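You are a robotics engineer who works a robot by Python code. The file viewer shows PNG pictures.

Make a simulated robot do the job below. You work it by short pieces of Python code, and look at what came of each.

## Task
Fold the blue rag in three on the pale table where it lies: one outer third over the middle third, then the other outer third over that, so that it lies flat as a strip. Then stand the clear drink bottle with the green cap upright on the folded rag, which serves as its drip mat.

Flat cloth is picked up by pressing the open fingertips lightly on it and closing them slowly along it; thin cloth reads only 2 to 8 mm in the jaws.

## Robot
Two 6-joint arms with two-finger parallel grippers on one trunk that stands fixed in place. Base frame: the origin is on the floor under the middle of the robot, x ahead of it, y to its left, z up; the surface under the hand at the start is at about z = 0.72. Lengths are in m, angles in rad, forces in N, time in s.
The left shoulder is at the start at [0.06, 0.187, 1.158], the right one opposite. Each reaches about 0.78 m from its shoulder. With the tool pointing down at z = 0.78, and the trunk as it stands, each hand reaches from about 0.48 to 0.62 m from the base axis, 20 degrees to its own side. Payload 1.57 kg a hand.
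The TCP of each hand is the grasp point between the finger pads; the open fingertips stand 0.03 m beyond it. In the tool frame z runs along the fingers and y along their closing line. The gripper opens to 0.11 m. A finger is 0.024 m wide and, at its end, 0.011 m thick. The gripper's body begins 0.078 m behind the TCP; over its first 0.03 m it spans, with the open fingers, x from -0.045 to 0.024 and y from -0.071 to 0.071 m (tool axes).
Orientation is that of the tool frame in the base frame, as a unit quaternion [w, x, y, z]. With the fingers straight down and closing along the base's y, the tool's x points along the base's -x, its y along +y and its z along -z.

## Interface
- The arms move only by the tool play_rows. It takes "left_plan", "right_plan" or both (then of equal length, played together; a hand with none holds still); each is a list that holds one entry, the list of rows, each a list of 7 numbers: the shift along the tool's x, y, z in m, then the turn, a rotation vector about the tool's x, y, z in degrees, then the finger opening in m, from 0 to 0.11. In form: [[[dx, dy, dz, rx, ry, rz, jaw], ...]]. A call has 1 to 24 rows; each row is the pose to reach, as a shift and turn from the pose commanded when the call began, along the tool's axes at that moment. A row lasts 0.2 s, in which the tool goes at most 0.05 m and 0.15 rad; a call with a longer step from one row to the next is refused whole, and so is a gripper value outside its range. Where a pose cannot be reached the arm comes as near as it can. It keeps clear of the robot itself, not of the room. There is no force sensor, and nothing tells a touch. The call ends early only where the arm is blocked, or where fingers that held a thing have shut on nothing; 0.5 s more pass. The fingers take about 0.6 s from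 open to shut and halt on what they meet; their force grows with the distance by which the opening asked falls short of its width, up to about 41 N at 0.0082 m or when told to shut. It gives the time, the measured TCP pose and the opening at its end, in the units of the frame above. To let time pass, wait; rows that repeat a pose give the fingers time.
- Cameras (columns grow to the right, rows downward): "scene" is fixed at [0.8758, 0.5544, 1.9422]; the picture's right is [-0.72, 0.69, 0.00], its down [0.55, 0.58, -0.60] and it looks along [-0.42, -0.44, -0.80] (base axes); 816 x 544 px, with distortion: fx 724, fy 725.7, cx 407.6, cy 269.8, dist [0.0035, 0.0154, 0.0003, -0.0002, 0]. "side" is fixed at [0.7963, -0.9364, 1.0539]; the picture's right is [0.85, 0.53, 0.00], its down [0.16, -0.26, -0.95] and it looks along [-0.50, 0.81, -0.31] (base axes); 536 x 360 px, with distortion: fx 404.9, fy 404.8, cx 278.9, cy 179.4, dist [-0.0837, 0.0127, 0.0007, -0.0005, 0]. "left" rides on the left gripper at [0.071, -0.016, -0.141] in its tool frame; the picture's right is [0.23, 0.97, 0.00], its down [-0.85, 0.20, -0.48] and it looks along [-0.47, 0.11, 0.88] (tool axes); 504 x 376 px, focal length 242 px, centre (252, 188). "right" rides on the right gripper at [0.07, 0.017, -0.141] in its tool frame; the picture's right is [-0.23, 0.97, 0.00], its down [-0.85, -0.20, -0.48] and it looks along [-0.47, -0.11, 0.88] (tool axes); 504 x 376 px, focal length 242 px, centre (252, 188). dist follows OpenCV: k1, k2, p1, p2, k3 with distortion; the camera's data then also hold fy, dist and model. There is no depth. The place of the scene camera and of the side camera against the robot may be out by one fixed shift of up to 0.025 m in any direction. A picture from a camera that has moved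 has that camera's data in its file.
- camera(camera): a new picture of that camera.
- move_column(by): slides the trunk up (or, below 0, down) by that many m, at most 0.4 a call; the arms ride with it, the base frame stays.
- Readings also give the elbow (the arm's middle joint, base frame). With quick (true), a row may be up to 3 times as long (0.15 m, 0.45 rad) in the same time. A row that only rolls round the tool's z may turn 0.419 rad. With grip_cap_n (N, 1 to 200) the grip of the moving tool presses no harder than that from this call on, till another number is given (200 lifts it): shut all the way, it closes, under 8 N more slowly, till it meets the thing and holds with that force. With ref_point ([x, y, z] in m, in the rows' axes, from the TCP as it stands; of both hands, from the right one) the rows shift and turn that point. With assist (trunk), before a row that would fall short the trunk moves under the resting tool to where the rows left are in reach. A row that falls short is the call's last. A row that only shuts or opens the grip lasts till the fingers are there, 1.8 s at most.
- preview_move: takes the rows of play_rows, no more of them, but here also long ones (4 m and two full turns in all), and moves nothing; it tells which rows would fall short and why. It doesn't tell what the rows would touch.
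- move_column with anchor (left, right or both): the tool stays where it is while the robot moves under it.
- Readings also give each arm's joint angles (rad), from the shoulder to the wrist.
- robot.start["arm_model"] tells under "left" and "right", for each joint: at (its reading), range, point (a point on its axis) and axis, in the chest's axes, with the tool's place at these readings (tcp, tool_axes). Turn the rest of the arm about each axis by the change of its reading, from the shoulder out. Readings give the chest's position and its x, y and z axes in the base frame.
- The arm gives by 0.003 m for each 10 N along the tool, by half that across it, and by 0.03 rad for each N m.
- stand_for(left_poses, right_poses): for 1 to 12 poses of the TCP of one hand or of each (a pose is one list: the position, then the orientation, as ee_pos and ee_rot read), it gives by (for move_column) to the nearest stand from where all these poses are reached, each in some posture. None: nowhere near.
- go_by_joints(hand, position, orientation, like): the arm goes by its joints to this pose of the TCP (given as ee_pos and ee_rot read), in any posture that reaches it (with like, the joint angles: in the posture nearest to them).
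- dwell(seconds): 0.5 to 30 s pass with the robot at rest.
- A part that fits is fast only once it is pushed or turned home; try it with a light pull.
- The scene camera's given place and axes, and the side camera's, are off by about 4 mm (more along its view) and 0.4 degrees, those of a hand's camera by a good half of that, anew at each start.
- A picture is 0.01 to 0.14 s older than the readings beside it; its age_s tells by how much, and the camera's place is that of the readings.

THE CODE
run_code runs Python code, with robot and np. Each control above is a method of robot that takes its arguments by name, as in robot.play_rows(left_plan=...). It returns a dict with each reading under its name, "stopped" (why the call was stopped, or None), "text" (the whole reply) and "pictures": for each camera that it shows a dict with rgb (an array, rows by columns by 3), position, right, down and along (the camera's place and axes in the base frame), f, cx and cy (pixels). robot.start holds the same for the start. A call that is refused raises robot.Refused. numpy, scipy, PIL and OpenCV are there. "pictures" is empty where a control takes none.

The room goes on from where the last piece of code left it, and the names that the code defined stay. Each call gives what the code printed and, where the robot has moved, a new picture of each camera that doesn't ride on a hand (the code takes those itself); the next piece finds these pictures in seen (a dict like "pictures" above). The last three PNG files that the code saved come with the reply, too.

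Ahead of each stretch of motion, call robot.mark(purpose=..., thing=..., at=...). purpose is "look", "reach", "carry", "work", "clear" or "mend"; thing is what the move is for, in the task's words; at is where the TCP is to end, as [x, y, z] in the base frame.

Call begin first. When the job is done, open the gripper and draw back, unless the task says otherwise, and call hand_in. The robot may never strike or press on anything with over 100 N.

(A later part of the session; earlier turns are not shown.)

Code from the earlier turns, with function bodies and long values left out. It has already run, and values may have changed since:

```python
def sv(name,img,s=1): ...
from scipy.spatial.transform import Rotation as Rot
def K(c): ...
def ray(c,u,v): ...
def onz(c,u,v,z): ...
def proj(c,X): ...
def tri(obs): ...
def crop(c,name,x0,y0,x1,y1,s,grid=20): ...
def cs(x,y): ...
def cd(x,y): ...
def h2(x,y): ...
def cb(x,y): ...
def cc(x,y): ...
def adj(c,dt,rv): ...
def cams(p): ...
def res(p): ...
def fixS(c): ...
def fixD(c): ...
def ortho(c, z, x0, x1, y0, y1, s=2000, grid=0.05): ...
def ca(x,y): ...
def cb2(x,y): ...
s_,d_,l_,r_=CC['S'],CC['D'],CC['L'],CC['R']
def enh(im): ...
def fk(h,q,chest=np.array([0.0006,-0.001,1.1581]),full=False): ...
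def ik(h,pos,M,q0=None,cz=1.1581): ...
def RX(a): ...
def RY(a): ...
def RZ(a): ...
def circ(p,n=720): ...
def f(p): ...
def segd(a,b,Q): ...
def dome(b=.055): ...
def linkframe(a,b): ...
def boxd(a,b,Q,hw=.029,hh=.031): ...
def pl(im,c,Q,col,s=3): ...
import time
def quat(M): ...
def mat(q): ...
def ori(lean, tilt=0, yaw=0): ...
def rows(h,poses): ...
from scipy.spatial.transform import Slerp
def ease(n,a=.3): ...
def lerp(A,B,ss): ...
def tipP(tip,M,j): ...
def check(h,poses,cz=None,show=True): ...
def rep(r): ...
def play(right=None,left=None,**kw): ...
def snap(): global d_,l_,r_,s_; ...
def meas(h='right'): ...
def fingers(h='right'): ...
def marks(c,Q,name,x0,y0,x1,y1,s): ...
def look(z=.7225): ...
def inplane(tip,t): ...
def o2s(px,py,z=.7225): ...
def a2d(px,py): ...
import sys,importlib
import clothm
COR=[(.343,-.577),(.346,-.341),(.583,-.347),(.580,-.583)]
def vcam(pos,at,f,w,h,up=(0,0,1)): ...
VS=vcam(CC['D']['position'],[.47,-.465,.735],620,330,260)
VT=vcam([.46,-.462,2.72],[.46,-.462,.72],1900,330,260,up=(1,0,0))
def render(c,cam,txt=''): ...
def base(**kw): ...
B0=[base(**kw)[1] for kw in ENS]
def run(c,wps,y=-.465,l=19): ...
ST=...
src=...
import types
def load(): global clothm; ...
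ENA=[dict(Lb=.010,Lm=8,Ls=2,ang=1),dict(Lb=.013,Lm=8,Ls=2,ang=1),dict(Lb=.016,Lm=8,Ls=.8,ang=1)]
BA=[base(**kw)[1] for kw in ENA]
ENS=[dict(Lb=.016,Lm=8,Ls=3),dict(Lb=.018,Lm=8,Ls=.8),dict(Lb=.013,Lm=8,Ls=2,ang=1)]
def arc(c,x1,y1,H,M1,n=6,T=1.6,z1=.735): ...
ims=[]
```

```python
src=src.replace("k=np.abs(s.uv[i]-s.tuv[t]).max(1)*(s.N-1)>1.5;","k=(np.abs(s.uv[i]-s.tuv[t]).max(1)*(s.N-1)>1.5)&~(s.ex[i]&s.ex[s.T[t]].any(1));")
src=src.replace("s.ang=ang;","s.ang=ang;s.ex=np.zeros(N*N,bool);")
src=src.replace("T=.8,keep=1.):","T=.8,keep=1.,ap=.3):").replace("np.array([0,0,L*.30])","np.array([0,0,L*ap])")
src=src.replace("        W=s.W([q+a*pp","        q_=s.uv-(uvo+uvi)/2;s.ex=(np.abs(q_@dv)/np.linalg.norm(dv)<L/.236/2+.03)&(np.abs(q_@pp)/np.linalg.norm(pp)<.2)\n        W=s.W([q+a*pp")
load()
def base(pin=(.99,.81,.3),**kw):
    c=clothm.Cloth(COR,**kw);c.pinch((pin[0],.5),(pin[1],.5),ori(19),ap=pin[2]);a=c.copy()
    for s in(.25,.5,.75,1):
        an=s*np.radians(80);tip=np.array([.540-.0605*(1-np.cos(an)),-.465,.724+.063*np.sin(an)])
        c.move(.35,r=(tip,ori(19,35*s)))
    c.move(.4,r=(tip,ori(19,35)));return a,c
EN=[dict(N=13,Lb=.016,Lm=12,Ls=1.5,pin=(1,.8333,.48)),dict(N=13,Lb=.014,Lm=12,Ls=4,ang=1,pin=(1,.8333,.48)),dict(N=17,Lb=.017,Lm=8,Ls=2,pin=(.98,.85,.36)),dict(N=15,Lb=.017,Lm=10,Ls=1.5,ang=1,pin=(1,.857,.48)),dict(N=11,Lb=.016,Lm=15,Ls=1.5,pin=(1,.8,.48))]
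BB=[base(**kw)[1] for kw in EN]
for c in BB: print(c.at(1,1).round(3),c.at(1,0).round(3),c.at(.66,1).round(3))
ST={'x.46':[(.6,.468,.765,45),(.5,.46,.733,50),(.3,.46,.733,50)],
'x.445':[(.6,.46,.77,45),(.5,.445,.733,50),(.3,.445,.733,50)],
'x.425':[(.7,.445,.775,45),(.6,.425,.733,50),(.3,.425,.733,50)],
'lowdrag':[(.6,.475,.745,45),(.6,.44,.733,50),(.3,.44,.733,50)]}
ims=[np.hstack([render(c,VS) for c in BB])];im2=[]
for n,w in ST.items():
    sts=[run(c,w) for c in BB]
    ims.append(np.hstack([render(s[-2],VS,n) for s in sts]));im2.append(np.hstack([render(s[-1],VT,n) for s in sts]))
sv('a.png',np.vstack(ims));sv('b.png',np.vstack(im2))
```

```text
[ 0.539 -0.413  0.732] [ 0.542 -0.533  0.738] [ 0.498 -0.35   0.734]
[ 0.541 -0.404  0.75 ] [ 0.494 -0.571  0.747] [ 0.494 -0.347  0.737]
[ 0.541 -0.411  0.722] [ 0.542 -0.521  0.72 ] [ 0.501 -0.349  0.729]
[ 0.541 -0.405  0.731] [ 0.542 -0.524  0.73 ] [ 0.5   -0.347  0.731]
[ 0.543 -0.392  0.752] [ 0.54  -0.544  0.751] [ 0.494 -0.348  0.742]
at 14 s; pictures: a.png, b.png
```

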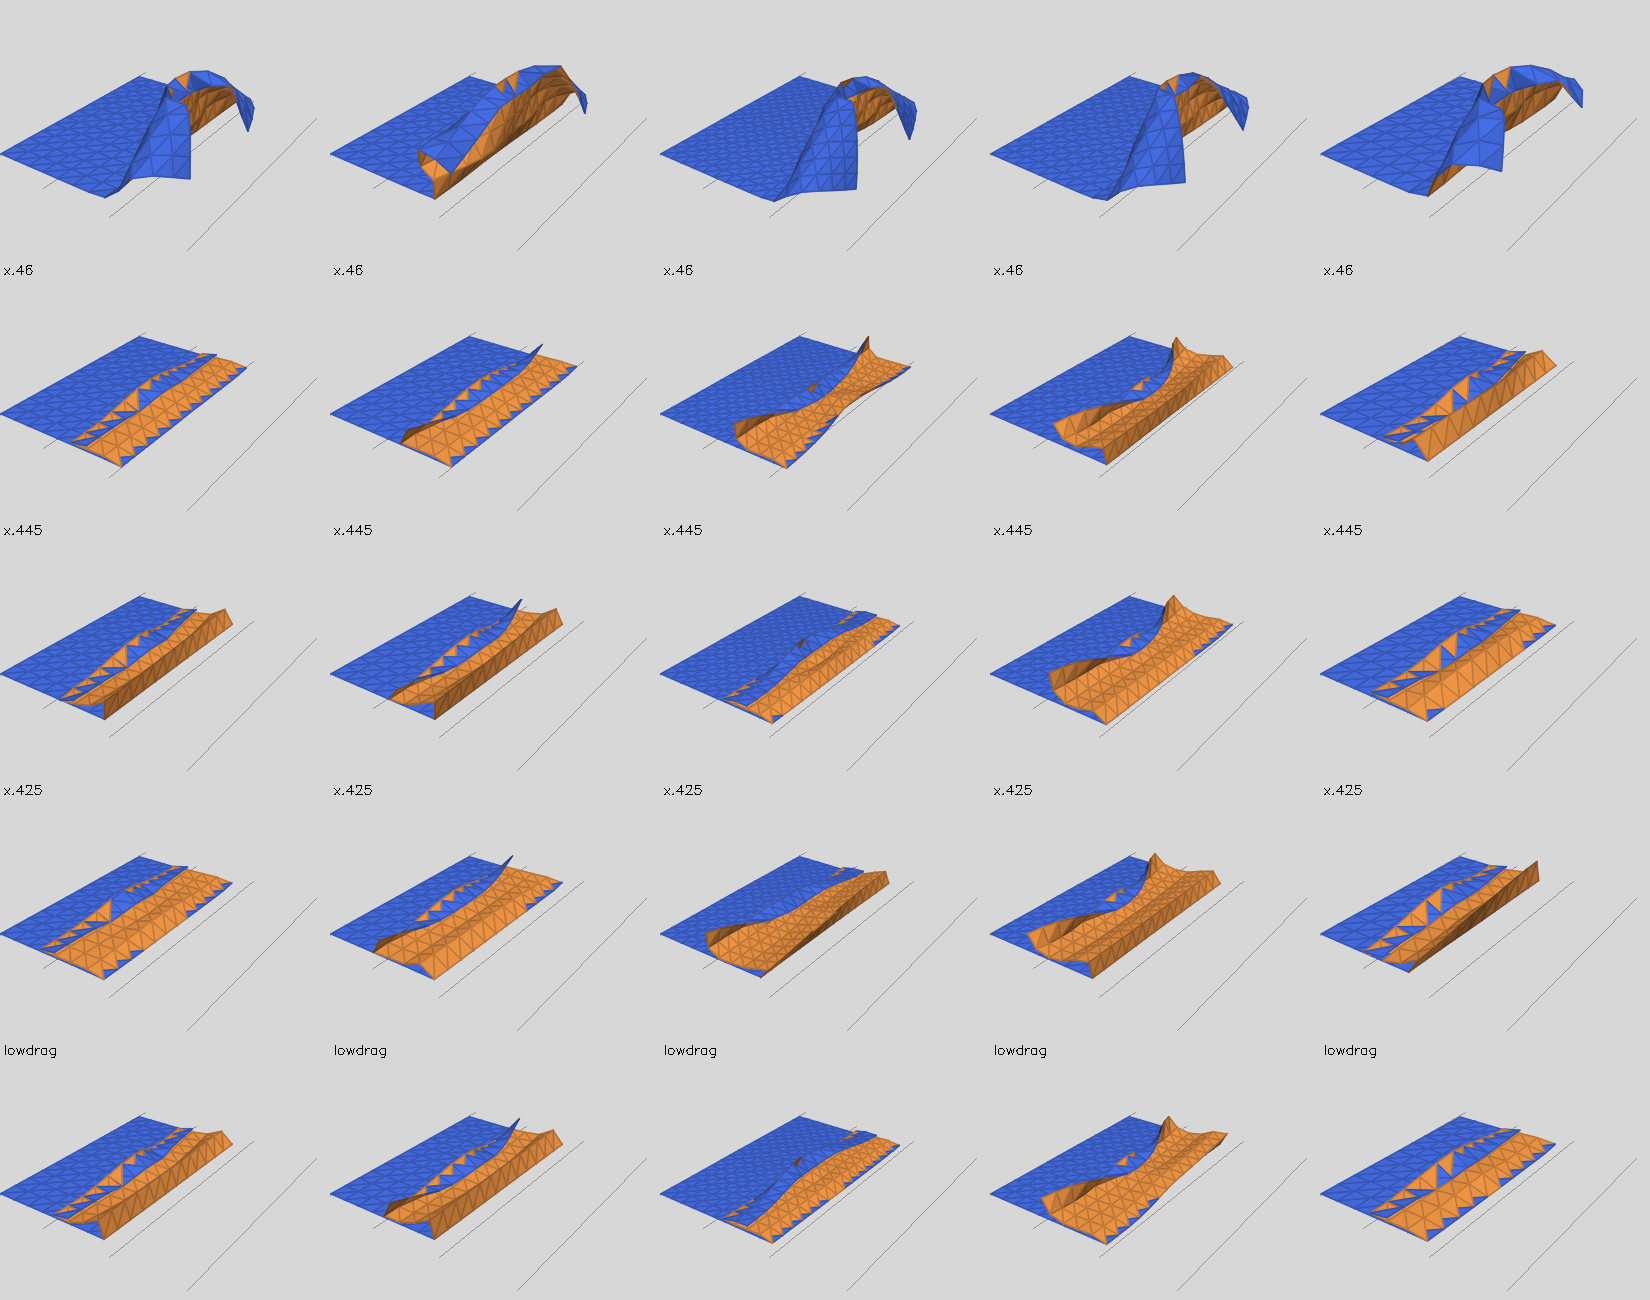

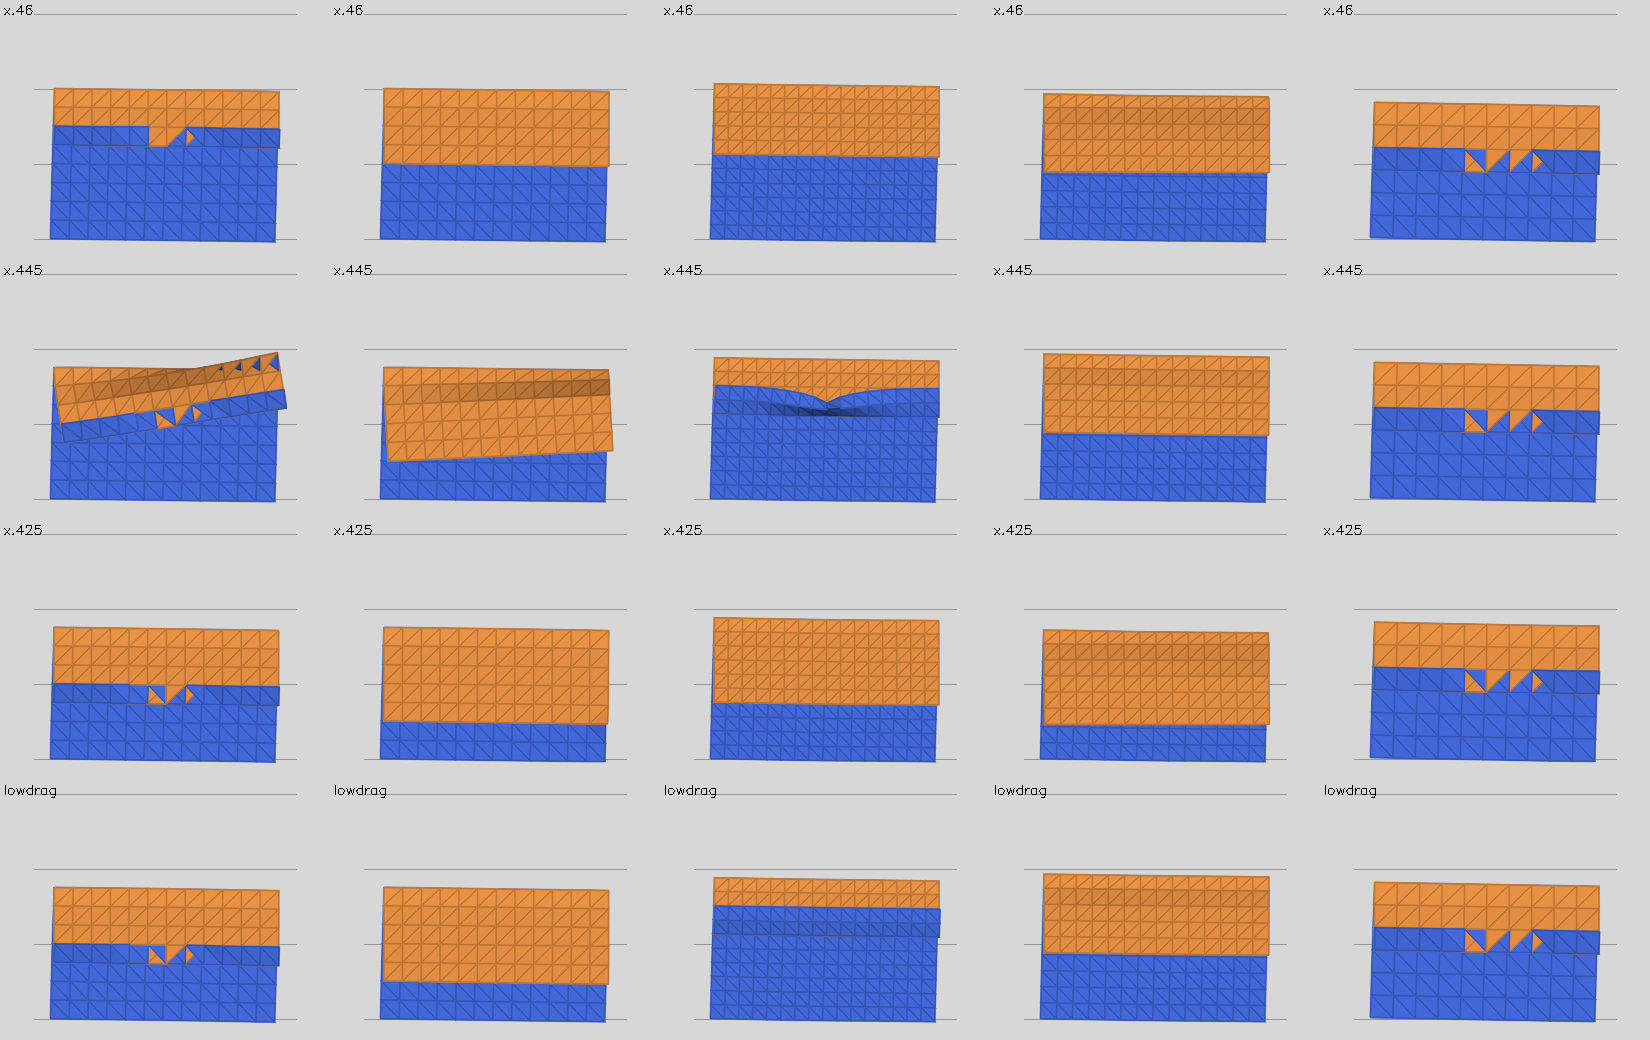

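```python
EN=[dict(N=17,Lb=.017,Lm=8,Ls=2,pin=(.98,.85,.36)),dict(N=17,Lb=.014,Lm=8,Ls=3,pin=(.98,.85,.36)),dict(N=15,Lb=.015,Lm=10,Ls=1.5,pin=(1,.857,.45)),dict(N=15,Lb=.013,Lm=10,Ls=1.5,ang=1,pin=(1,.857,.45)),dict(N=19,Lb=.017,Lm=8,Ls=3,ang=1,pin=(.98,.83,.36))]
BB=[base(**kw)[1] for kw in EN]
for c in BB: print(c.at(1,1).round(3),c.at(1,0).round(3),c.at(.66,1).round(3))
ST={'t48':[(.6,.468,.765,44),(.5,.458,.739,48),(.3,.458,.739,48)],
't35':[(.6,.468,.765,35),(.5,.456,.736,35),(.3,.456,.736,35)],
't20':[(.6,.468,.765,25),(.5,.454,.733,20),(.3,.454,.733,20)]}
ims=[];im2=[]
for n,w in ST.items():
    sts=[run(c,w) for c in BB]
    ims.append(np.hstack([render(s[-2],VS,n) for s in sts]));im2.append(np.hstack([render(s[-1],VT,n) for s in sts]))
sv('a.png',np.vstack(ims));sv('b.png',np.vstack(im2))
path=[]
for s in ease(8,.3):
    a=s*np.pi/2;tip=np.array([.490-.031*np.sin(a),-.4673,.786-.046*(1-np.cos(a))]);t=35+11*s
    path.append(tipP(tip,ori(inplane(tip,t)-3*s,t),0))
check('right',path);print(robot.preview_move(right_plan=[rows('right',path)])['text'])
```

```text
[ 0.541 -0.411  0.722] [ 0.542 -0.521  0.72 ] [ 0.501 -0.349  0.729]
[ 0.535 -0.414  0.721] [ 0.534 -0.514  0.72 ] [ 0.501 -0.348  0.731]
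[ 0.533 -0.408  0.723] [ 0.532 -0.52   0.721] [ 0.5   -0.347  0.73 ]
[ 0.527 -0.408  0.721] [ 0.53 -0.52  0.72] [ 0.5   -0.347  0.73 ]
[ 0.55  -0.405  0.72 ] [ 0.551 -0.526  0.72 ] [ 0.5   -0.348  0.734]
[ 0.488 -0.467  0.786] 0 [ 0.58  0.73  2.05 -0.01 -0.34  1.11] err 0.0000 fan 0.034 step 0.002 0.008
[ 0.483 -0.467  0.785] 0 [ 0.59  0.74  2.09 -0.03 -0.41  1.13] err 0.0000 fan 0.033 step 0.006 0.023
[ 0.475 -0.467  0.78 ] 0 [ 0.61  0.75  2.14 -0.05 -0.51  1.15] err 0.0000 fan 0.031 step 0.010 0.035
[ 0.468 -0.467  0.773] 0 [ 0.62  0.79  2.18 -0.07 -0.62  1.16] err 0.0000 fan 0.029 step 0.011 0.036
[ 0.463 -0.467  0.762] 0 [ 0.64  0.84  2.21 -0.08 -0.73  1.18] err 0.0000 fan 0.026 step 0.012 0.036
[ 0.46  -0.467  0.751] 0 [ 0.65  0.9   2.22 -0.09 -0.83  1.19] err 0.0000 fan 0.023 step 0.013 0.034
[ 0.459 -0.467  0.743] 0 [ 0.66  0.94  2.22 -0.1  -0.89  1.19] err 0.0000 fan 0.021 step 0.008 0.022
[ 0.459 -0.467  0.74 ] 0 [ 0.66  0.95  2.22 -0.11 -0.91  1.2 ] err 0.0000 fan 0.020 step 0.003 0.007
every row is in reach
at 14 s; pictures: scene, side, a.png, b.png
```

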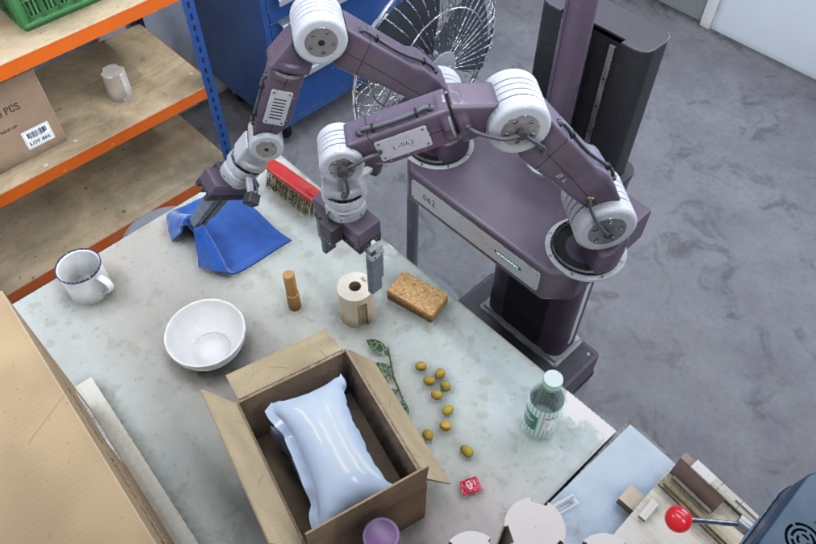

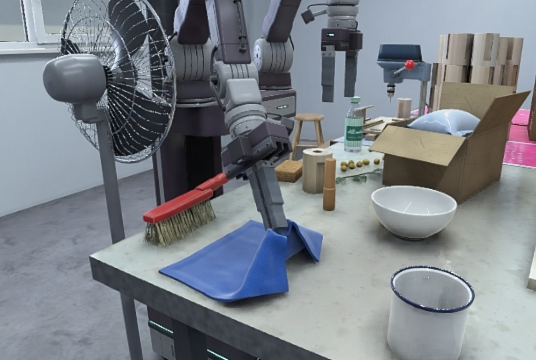

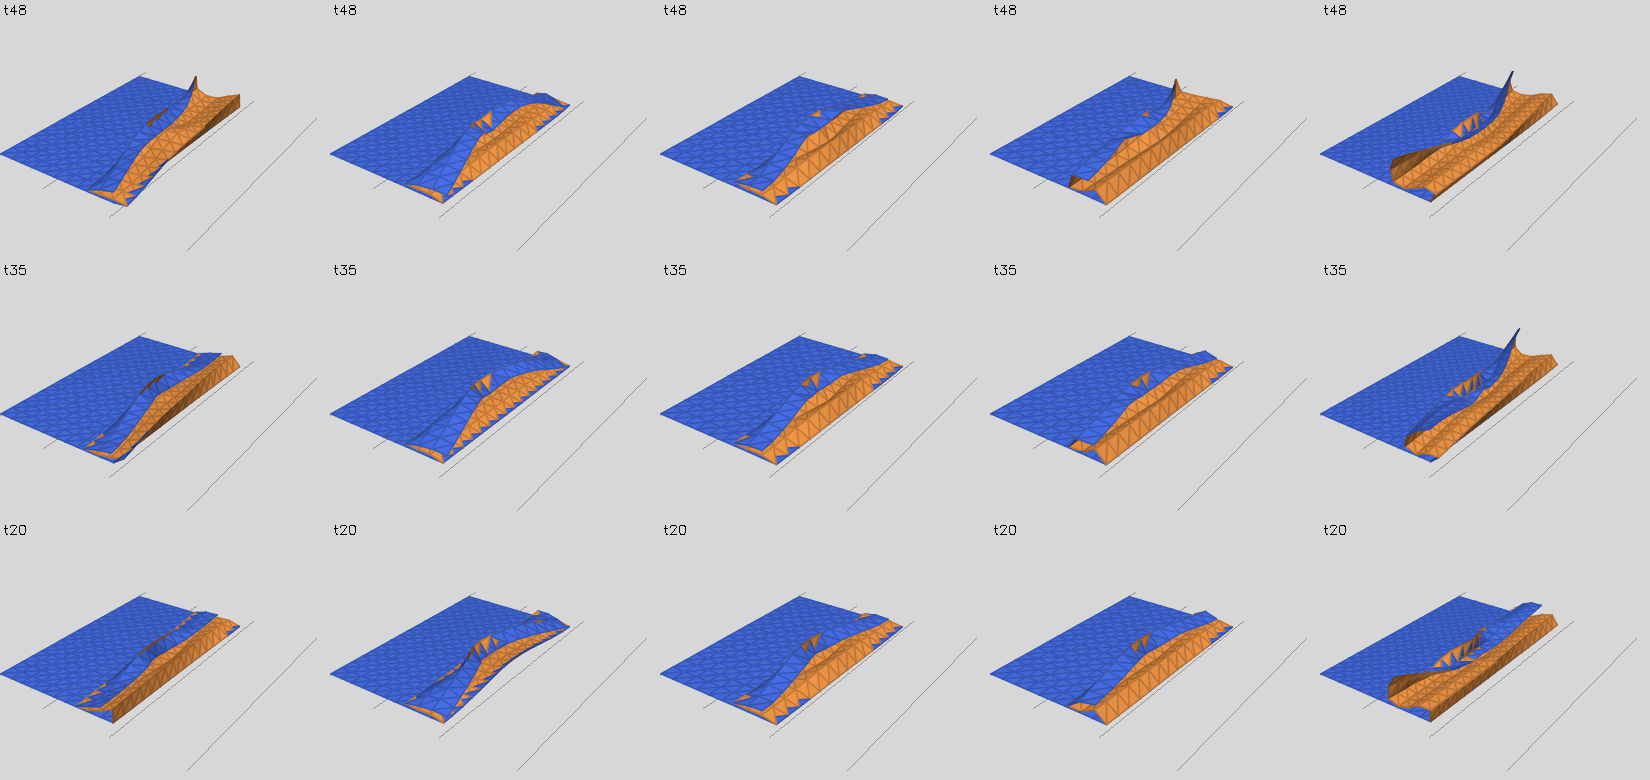

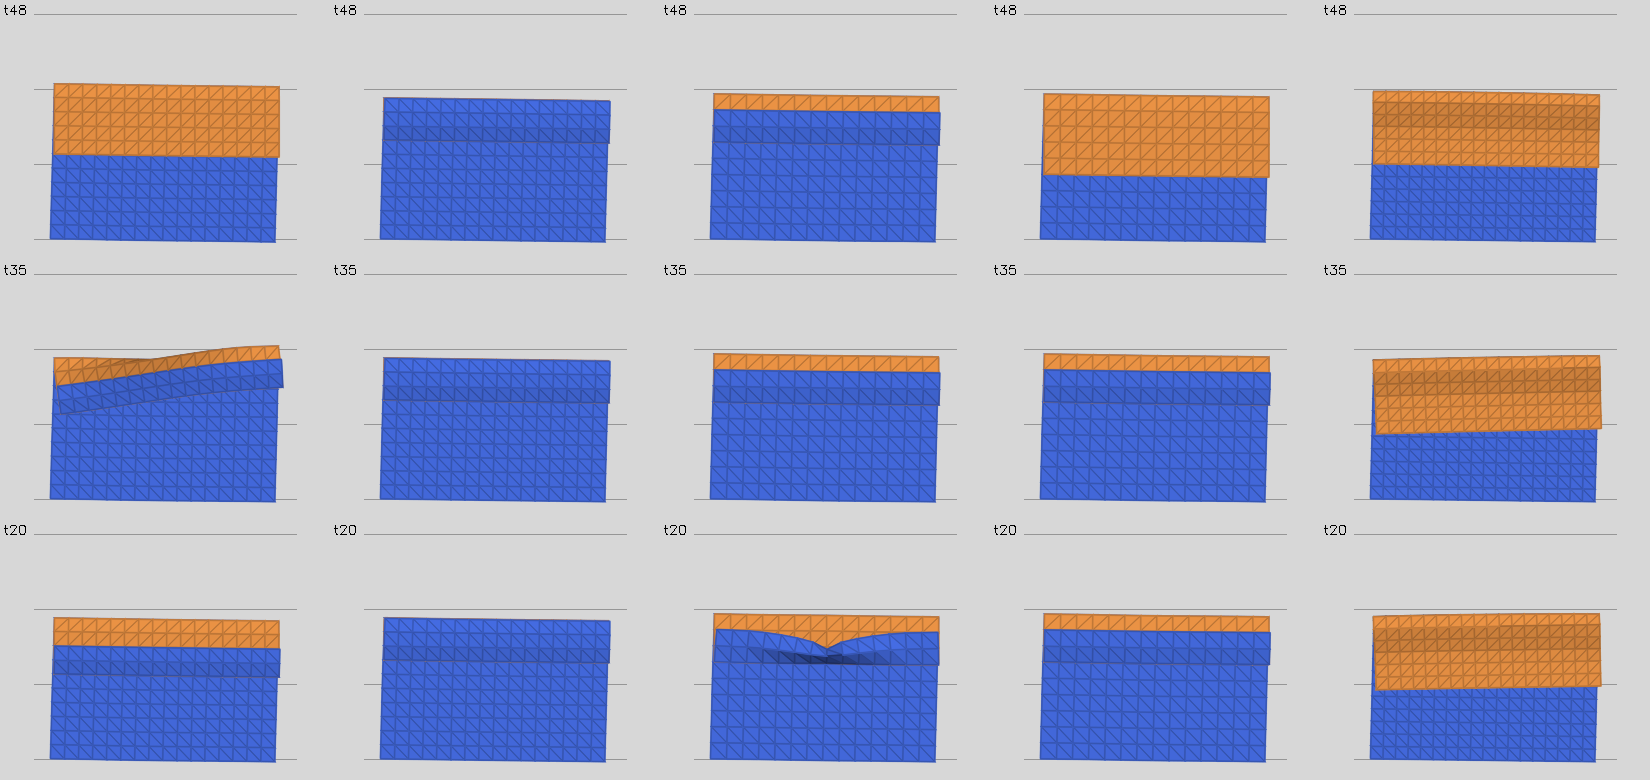

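```python
path=[]
for s in ease(7,.3):
    a=s*np.pi/2;tip=np.array([.490-.033*np.sin(a),-.4673,.786-.049*(1-np.cos(a))]);t=35+11*min(1,s*1.2)
    path.append(tipP(tip,ori(inplane(tip,t)-3.5*s,t),0))
check('right',path)
robot.mark(purpose='work',thing='fold the far third of the blue rag over the middle',at=path[-1][0].round(3).tolist())
r=play(right=path);look()
```

```text
[ 0.487 -0.467  0.786] 0 [ 0.58  0.73  2.06 -0.01 -0.35  1.12] err 0.0000 fan 0.034 step 0.003 0.012
[ 0.48  -0.467  0.784] 0 [ 0.6   0.74  2.11 -0.04 -0.45  1.14] err 0.0000 fan 0.033 step 0.009 0.036
[ 0.471 -0.467  0.777] 0 [ 0.62  0.77  2.18 -0.06 -0.59  1.17] err 0.0000 fan 0.030 step 0.013 0.050
[ 0.463 -0.467  0.766] 0 [ 0.64  0.83  2.22 -0.08 -0.74  1.18] err 0.0000 fan 0.026 step 0.015 0.049
[ 0.459 -0.467  0.752] 0 [ 0.66  0.91  2.24 -0.1  -0.88  1.19] err 0.0000 fan 0.022 step 0.016 0.048
[ 0.457 -0.467  0.741] 0 [ 0.67  0.95  2.22 -0.12 -0.91  1.2 ] err 0.0000 fan 0.019 step 0.011 0.008
[ 0.457 -0.467  0.737] 0 [ 0.67  0.96  2.22 -0.12 -0.92  1.2 ] err 0.0000 fan 0.019 step 0.004 0.003
t 15.8 stopped None chest [0.001, -0.0018, 1.0269]
left [0.4035, -0.0614, 0.9634] err [ 0.7  0.3 -1.5] rot [0. 0. 0.] jaw 0.1101 [-0.628, 0.531, 0.0, 1.367, 0.0, 1.246, 0.628]
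right [0.4378, -0.4542, 0.7567] err [0.6 1.2 0.6] rot [-0.2  -0.19 -0.11] jaw 0.0039 [0.661, 0.958, 0.0, 2.236, -0.112, -0.939, 1.196]
at 16 s; pictures: scene, side, r.png, a.png, b.png
```

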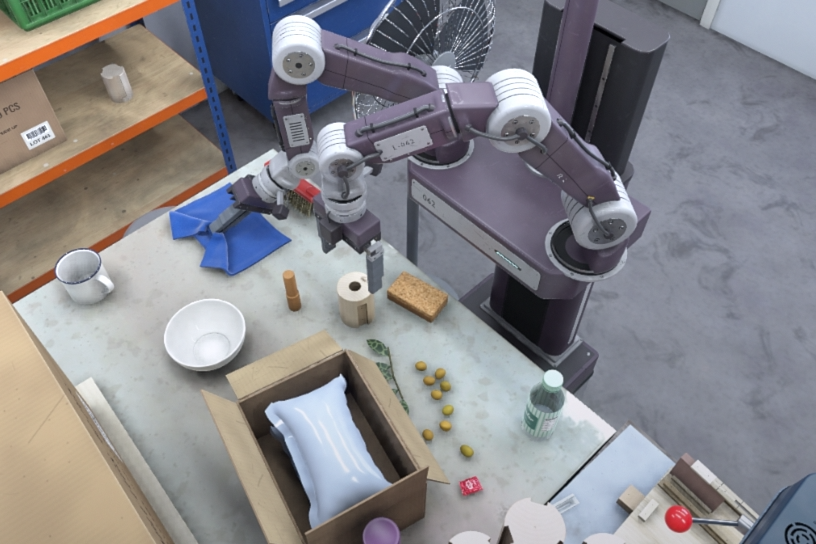

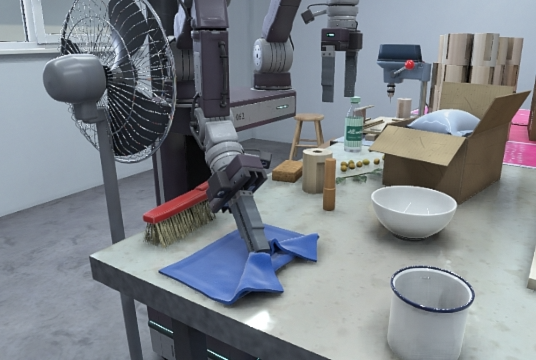

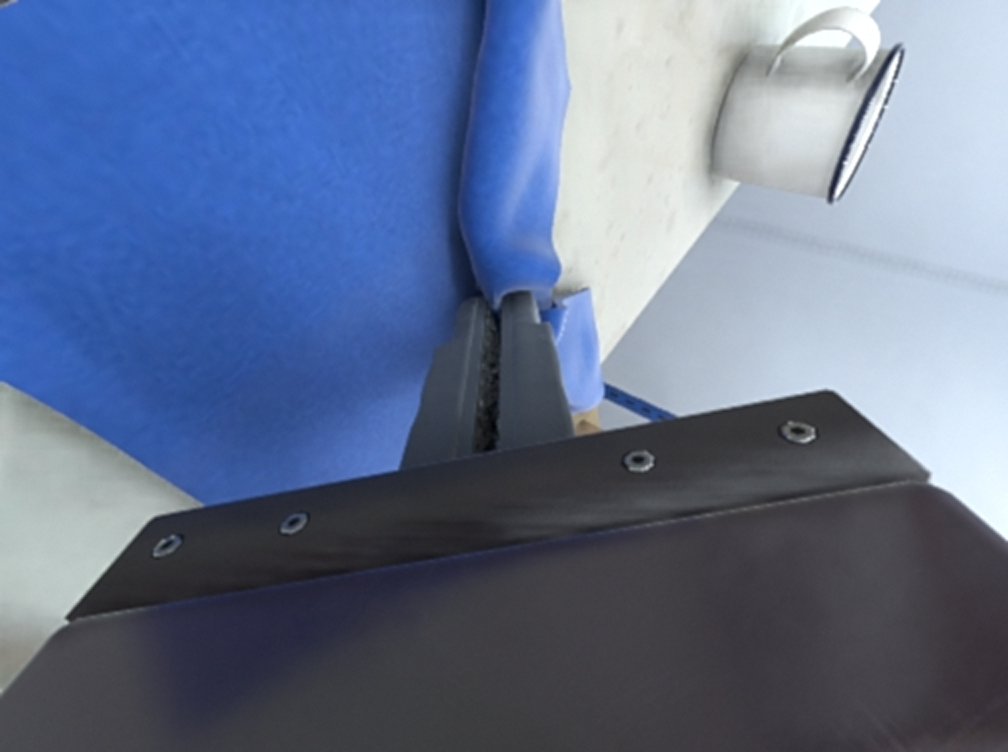

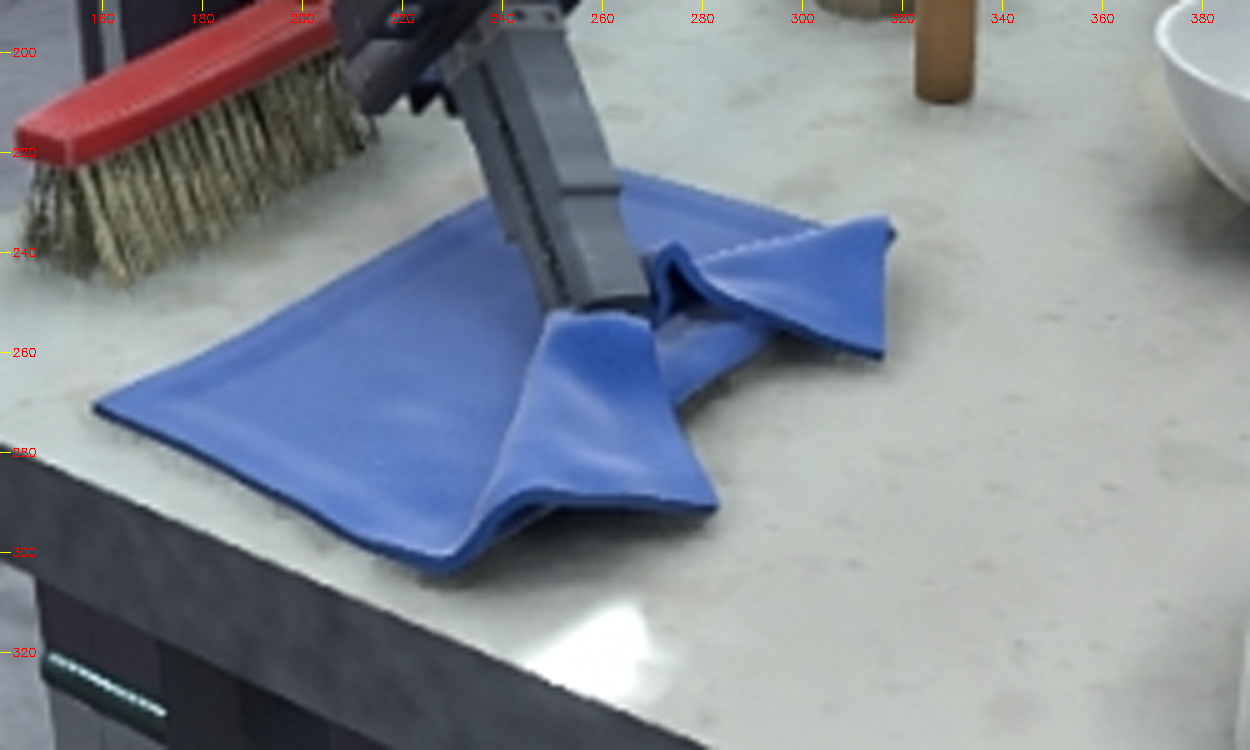

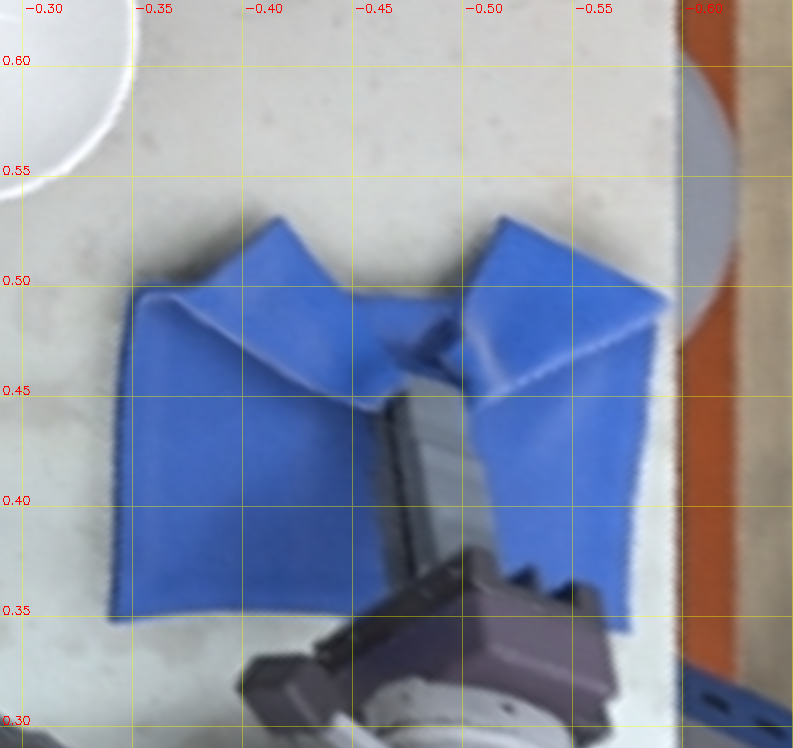

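```python
LAY=dict(s=s_,d=d_,r=r_,l=l_)
for n,o,a in [('C',(280,215),(883,355)),('D',(503,216),(718,507))]:
    print(n,tri([(s_,*o2s(*o)),(d_,*a2d(*a))]))
src=src.replace("th=.004,ang=0):","th=.004,ang=0,kf=0,ky=20):").replace("s.ang=ang;","s.ang=ang;s.kf=kf;s.ky=ky*h*h;s.ci=np.r_[I[1:-1].ravel(),I[:,1:-1].ravel()];s.kp0=np.zeros(len(s.ci));ip=np.minimum(np.arange(N)+1,N-1);im=np.maximum(np.arange(N)-1,0);s.Du=op([I[ip],I[im]],[1,-1]);s.Dv=op([I[:,ip],I[:,im]],[1,-1]);")
src=src.replace("        if W is not None: f+=","""        if s.kf:
            if s.n%4==0:
                n=cross(s.Du@x,s.Dv@x);s.nn=(n/np.sqrt(dot(n,n)+1e-20)[:,None])[s.ci]
            k=dot(s.AB@x,s.nn);s.kp0=np.clip(s.kp0,k-s.ky,k+s.ky);f-=s.ABT@(s.nn*((k-s.kp0)*s.kf)[:,None])
        if W is not None: f+=""")
load()
def full(**kw):
    a,b=base(**kw);c=b.copy()
    for T,x,z,t in[(.5,.471,.777,41),(.5,.458,.745,46),(.3,.457,.737,46),(.5,.457,.737,46)]: c.move(T,r=([x,-.465,z],ori(21,t)))
    return a,b,c
def score(a,b,c):
    e=np.r_[b.at(1,1)-[.5345,-.419,.7205],b.at(1,0)-[.5365,-.516,.7205],b.at(.66,1)-[.5,-.347,.731],c.at(1,1)-[.531,-.417,.7205],c.at(1,0)-[.531,-.519,.7205],c.at(.66,1)-[.497,-.35,.725]]
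    return np.linalg.norm(e)*1000
rs=np.random.RandomState(1);FIT=[];t0=time.time()
while time.time()-t0<100:
    N=int(rs.choice([15,17,19]));kf=float(rs.choice([0,0,1,3]))
    kw=dict(N=N,Lb=round(rs.uniform(.007,.016 if kf else .019),4),Lm=float(rs.choice([2,4,8])),Ls=round(float(np.exp(rs.uniform(np.log(.1),np.log(3)))),2),mu=round(rs.uniform(.4,1.1),2),kf=kf,ky=float(rs.choice([10,25])),ang=int(rs.rand()<.4),
       pin=[(1,1-2/(N-1),.42),(.98,.85,.36),(.97,.83,.36)][rs.randint(3)])
    st=full(**kw);FIT.append((score(*st),kw,st))
FIT=[f for f in FIT if np.isfinite(f[0])];FIT.sort(key=lambda f:f[0]);print(len(FIT))
for f in FIT[:14]: print(round(f[0],1),f[1])
sv('a.png',np.vstack([np.hstack([render(f[2][k],v) for f in FIT[:5]]) for k,v in((0,VS),(1,VS),(2,VS),(2,VT))]))
crop(s_,'b.png',150,180,310,300,7);crop(d_,'c.png',200,215,335,315,9)
```

```text
C (array([ 0.5314488 , -0.41849809,  0.72119884]), [0.0005, 0.0005])
D (array([ 0.53125325, -0.51954211,  0.7216431 ]), [0.0004, 0.0004])
49
24.1 {'N': 17, 'Lb': 0.0082, 'Lm': 8.0, 'Ls': 0.19, 'mu': 0.73, 'kf': 3.0, 'ky': 10.0, 'ang': 0, 'pin': (1, 0.875, 0.42)}
24.9 {'N': 17, 'Lb': 0.0094, 'Lm': 8.0, 'Ls': 0.32, 'mu': 0.96, 'kf': 0.0, 'ky': 25.0, 'ang': 0, 'pin': (1, 0.875, 0.42)}
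25.1 {'N': 17, 'Lb': 0.0086, 'Lm': 4.0, 'Ls': 0.32, 'mu': 1.06, 'kf': 0.0, 'ky': 10.0, 'ang': 0, 'pin': (1, 0.875, 0.42)}
26.2 {'N': 17, 'Lb': 0.013, 'Lm': 4.0, 'Ls': 0.43, 'mu': 1.06, 'kf': 1.0, 'ky': 10.0, 'ang': 0, 'pin': (0.98, 0.85, 0.36)}
28.7 {'N': 19, 'Lb': 0.0077, 'Lm': 4.0, 'Ls': 0.62, 'mu': 1.01, 'kf': 3.0, 'ky': 25.0, 'ang': 1, 'pin': (0.97, 0.83, 0.36)}
29.2 {'N': 17, 'Lb': 0.0091, 'Lm': 2.0, 'Ls': 0.19, 'mu': 0.97, 'kf': 3.0, 'ky': 10.0, 'ang': 1, 'pin': (1, 0.875, 0.42)}
31.0 {'N': 17, 'Lb': 0.0089, 'Lm': 4.0, 'Ls': 0.17, 'mu': 0.65, 'kf': 1.0, 'ky': 10.0, 'ang': 0, 'pin': (0.97, 0.83, 0.36)}
31.3 {'N': 17, 'Lb': 0.0119, 'Lm': 4.0, 'Ls': 0.24, 'mu': 0.48, 'kf': 1.0, 'ky': 25.0, 'ang': 0, 'pin': (1, 0.875, 0.42)}
31.8 {'N': 15, 'Lb': 0.0123, 'Lm': 4.0, 'Ls': 0.16, 'mu': 0.5, 'kf': 3.0, 'ky': 10.0, 'ang': 1, 'pin': (0.98, 0.85, 0.36)}
33.0 {'N': 19, 'Lb': 0.0114, 'Lm': 4.0, 'Ls': 0.47, 'mu': 0.77, 'kf': 3.0, 'ky': 10.0, 'ang': 0, 'pin': (0.97, 0.83, 0.36)}
33.5 {'N': 17, 'Lb': 0.0126, 'Lm': 8.0, 'Ls': 0.27, 'mu': 0.49, 'kf': 0.0, 'ky': 25.0, 'ang': 1, 'pin': (0.97, 0.83, 0.36)}
33.7 {'N': 15, 'Lb': 0.0137, 'Lm': 2.0, 'Ls': 0.43, 'mu': 0.65, 'kf': 1.0, 'ky': 10.0, 'ang': 1, 'pin': (0.98, 0.85, 0.36)}
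33.7 {'N': 17, 'Lb': 0.0135, 'Lm': 4.0, 'Ls': 0.28, 'mu': 0.5, 'kf': 3.0, 'ky': 10.0, 'ang': 1, 'pin': (0.98, 0.85, 0.36)}
34.8 {'N': 19, 'Lb': 0.0106, 'Lm': 2.0, 'Ls': 0.82, 'mu': 0.98, 'kf': 0.0, 'ky': 10.0, 'ang': 0, 'pin': (0.97, 0.83, 0.36)}
at 16 s; pictures: a.png, b.png, c.png
```

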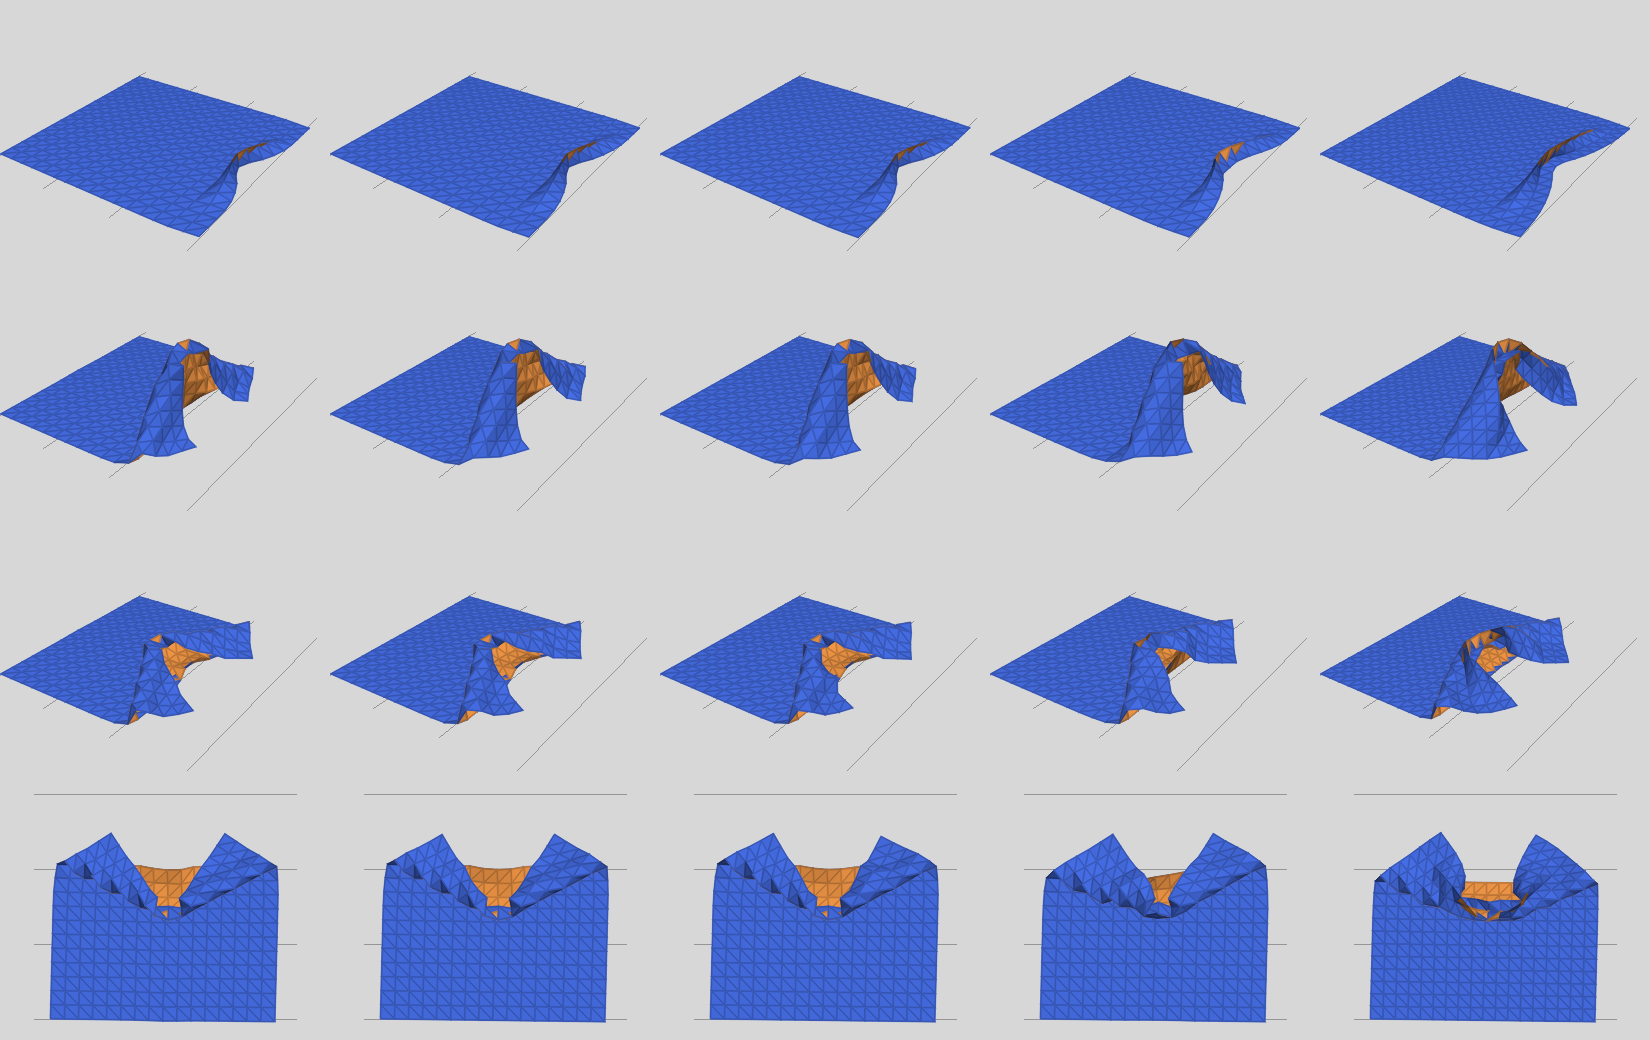

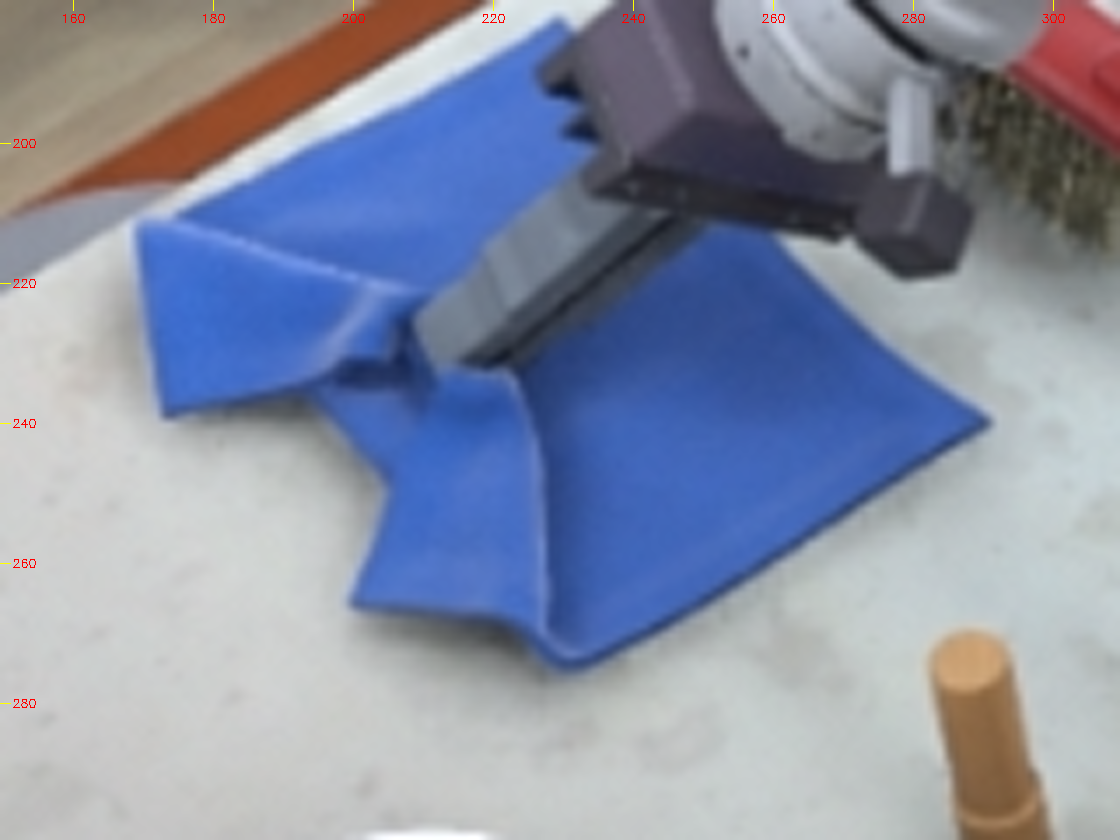

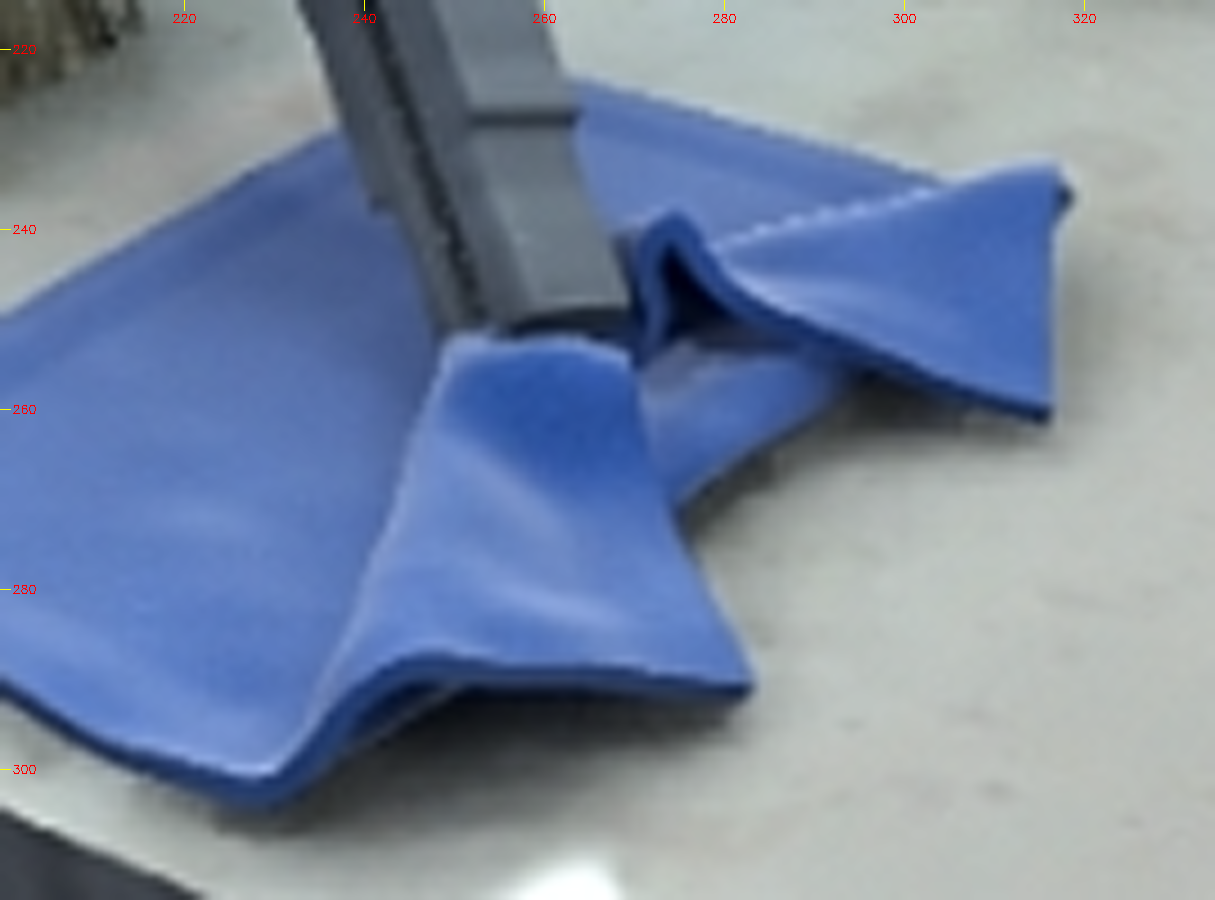

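```python
src2='''
class FC(Cloth):
    def __init__(s,*a,muf=1.5,**k):
        Cloth.__init__(s,*a,**k);n=3*(s.N-1)+1;g=np.linspace(0,1,n);u,v=np.meshgrid(g,g,indexing='ij')
        s.S=sp.csr_matrix(s.W(np.c_[u.ravel(),v.ravel()]));s.H={};s.anc={};s.muf=muf;s.fx=None
    def go(s,T,**goal):
        for k in goal:
            if k not in s.H: s.H[k]=goal[k]
        nb=max(1,int(T/s.dt/10));dt=s.dt;hs=np.array([.0105,.004,.0485]);rad=.0035;kc=s.kp*.3
        def boxes(a):
            o={}
            for k,(p0,M0,j0) in s.H.items():
                p1,M1,j1=goal.get(k,s.H[k]);M=Rot.from_rotvec(rv[k]*a).as_matrix()@M0;p=np.array(p0)*(1-a)+np.array(p1)*a;j=max(j0*(1-a)+j1*a,.002)
                for sg in(-1,1): o[k,sg]=(p+M@[0,sg*(j/2+.0055),-.05],M)
            return o
        rv={k:Rot.from_matrix(goal.get(k,s.H[k])[1]@s.H[k][1].T).as_rotvec() for k in s.H};B0=boxes(0)
        for b in range(nb):
            B1=boxes((b+1)/nb);Y=s.S@s.x;act=[]
            for key,(c,M) in B0.items():
                q=(Y-c)@M;i=np.nonzero((np.abs(q)-hs).max(1)<rad+.002)[0]
                A=s.anc.setdefault(key,np.zeros((len(Y),3)))
                if len(i):
                    c1,M1=B1[key];vb=(c1+q[i]@M1.T-Y[i])/(10*dt);G=s.S[i];act.append([key,i,G,G.T,vb,c,M,A[i].copy()])
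                A[:]=0
            for it in range(10):
                fx=None
                for a in act:
                    key,i,G,GT,vb,c,M,A=a
                    q=(G@s.x-vb*(it*dt)-c)@M;w=np.abs(q)-hs;e=np.maximum(w,0);ins=w.max(1)<=0
                    if ins.any(): e[np.nonzero(ins)[0],w[ins].argmax(1)]=1e-7
                    d=np.sqrt(dot(e,e));n=(e*np.sign(q)/d[:,None])@M.T;r=G@s.v-vb
                    pen=np.maximum(rad-d-dot(r,n)*dt*.3,0)*(d<rad);A+=r*dt;A-=n*dot(A,n)[:,None]
                    A*=np.minimum(1,s.muf*pen/(np.sqrt(dot(A,A))+1e-12))[:,None]
                    g=GT@((n*pen[:,None]-A)*kc);fx=g if fx is None else fx+g
                s.fx=fx;s.step()
            for a in act: s.anc[a[0]][a[1]]=a[7]
            B0=B1
        s.H.update(goal);s.fx=None
'''
if 's.fx' not in src: src=src.replace("        if W is not None: f+=","        if getattr(s,'fx',None) is not None: f+=s.fx\n        if W is not None: f+=")
def load():
    global clothm
    clothm=types.ModuleType('clothm');exec(src+src2,clothm.__dict__)
load()
COR0=[(.338,-.577),(.342,-.341),(.581,-.347),(.578,-.583)]
def lowz(M,j=0): return abs(M[2,0])*.012+abs(M[2,1])*(j/2+.011)
def fullF(**kw):
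    c=clothm.FC(COR0,**kw);M=ori(19);z=.7203+lowz(M);y=-.467
    c.go(.05,r=([.556,y,.735],M,.042));c.go(.15,r=([.556,y,z],M,.042));c.go(.8,r=([.540,y,z],M,0));a=c.copy()
    for s in(.25,.5,.75,1):
        an=s*np.radians(80);tip=np.array([.540-.0605*(1-np.cos(an)),y,.722+.063*np.sin(an)])
        c.go(.35,r=(tip,ori(19,35*s),0))
    c.go(.3);b=c.copy()
    for T,x,z,t in[(.5,.471,.776,41),(.5,.458,.744,46),(.3,.457,.736,46),(.3,.457,.736,46)]: c.go(T,r=([x,y,z],ori(21,t),0))
    return a,b,c
t0=time.time();TT=[fullF(**kw) for kw in [dict(N=17,Lb=.0094,Lm=8,Ls=.32,mu=.8),dict(N=17,Lb=.013,Lm=4,Ls=.43,mu=.8,kf=1,ky=10),dict(N=21,Lb=.012,Lm=4,Ls=.6,mu=.8),dict(N=19,Lb=.012,Lm=4,Ls=.6,mu=.8,ang=1),dict(N=15,Lb=.012,Lm=4,Ls=.3,mu=.8)]]
print(time.time()-t0,[round(score(*s),1) for s in TT])
sv('a.png',np.vstack([np.hstack([render(s[k],v) for s in TT]) for k,v in((0,VS),(1,VS),(2,VS),(2,VT))]))
```

```text
11.94779896736145 [np.float64(165.7), np.float64(165.7), np.float64(165.7), np.float64(165.7), np.float64(165.7)]
at 16 s; pictures: a.png
```

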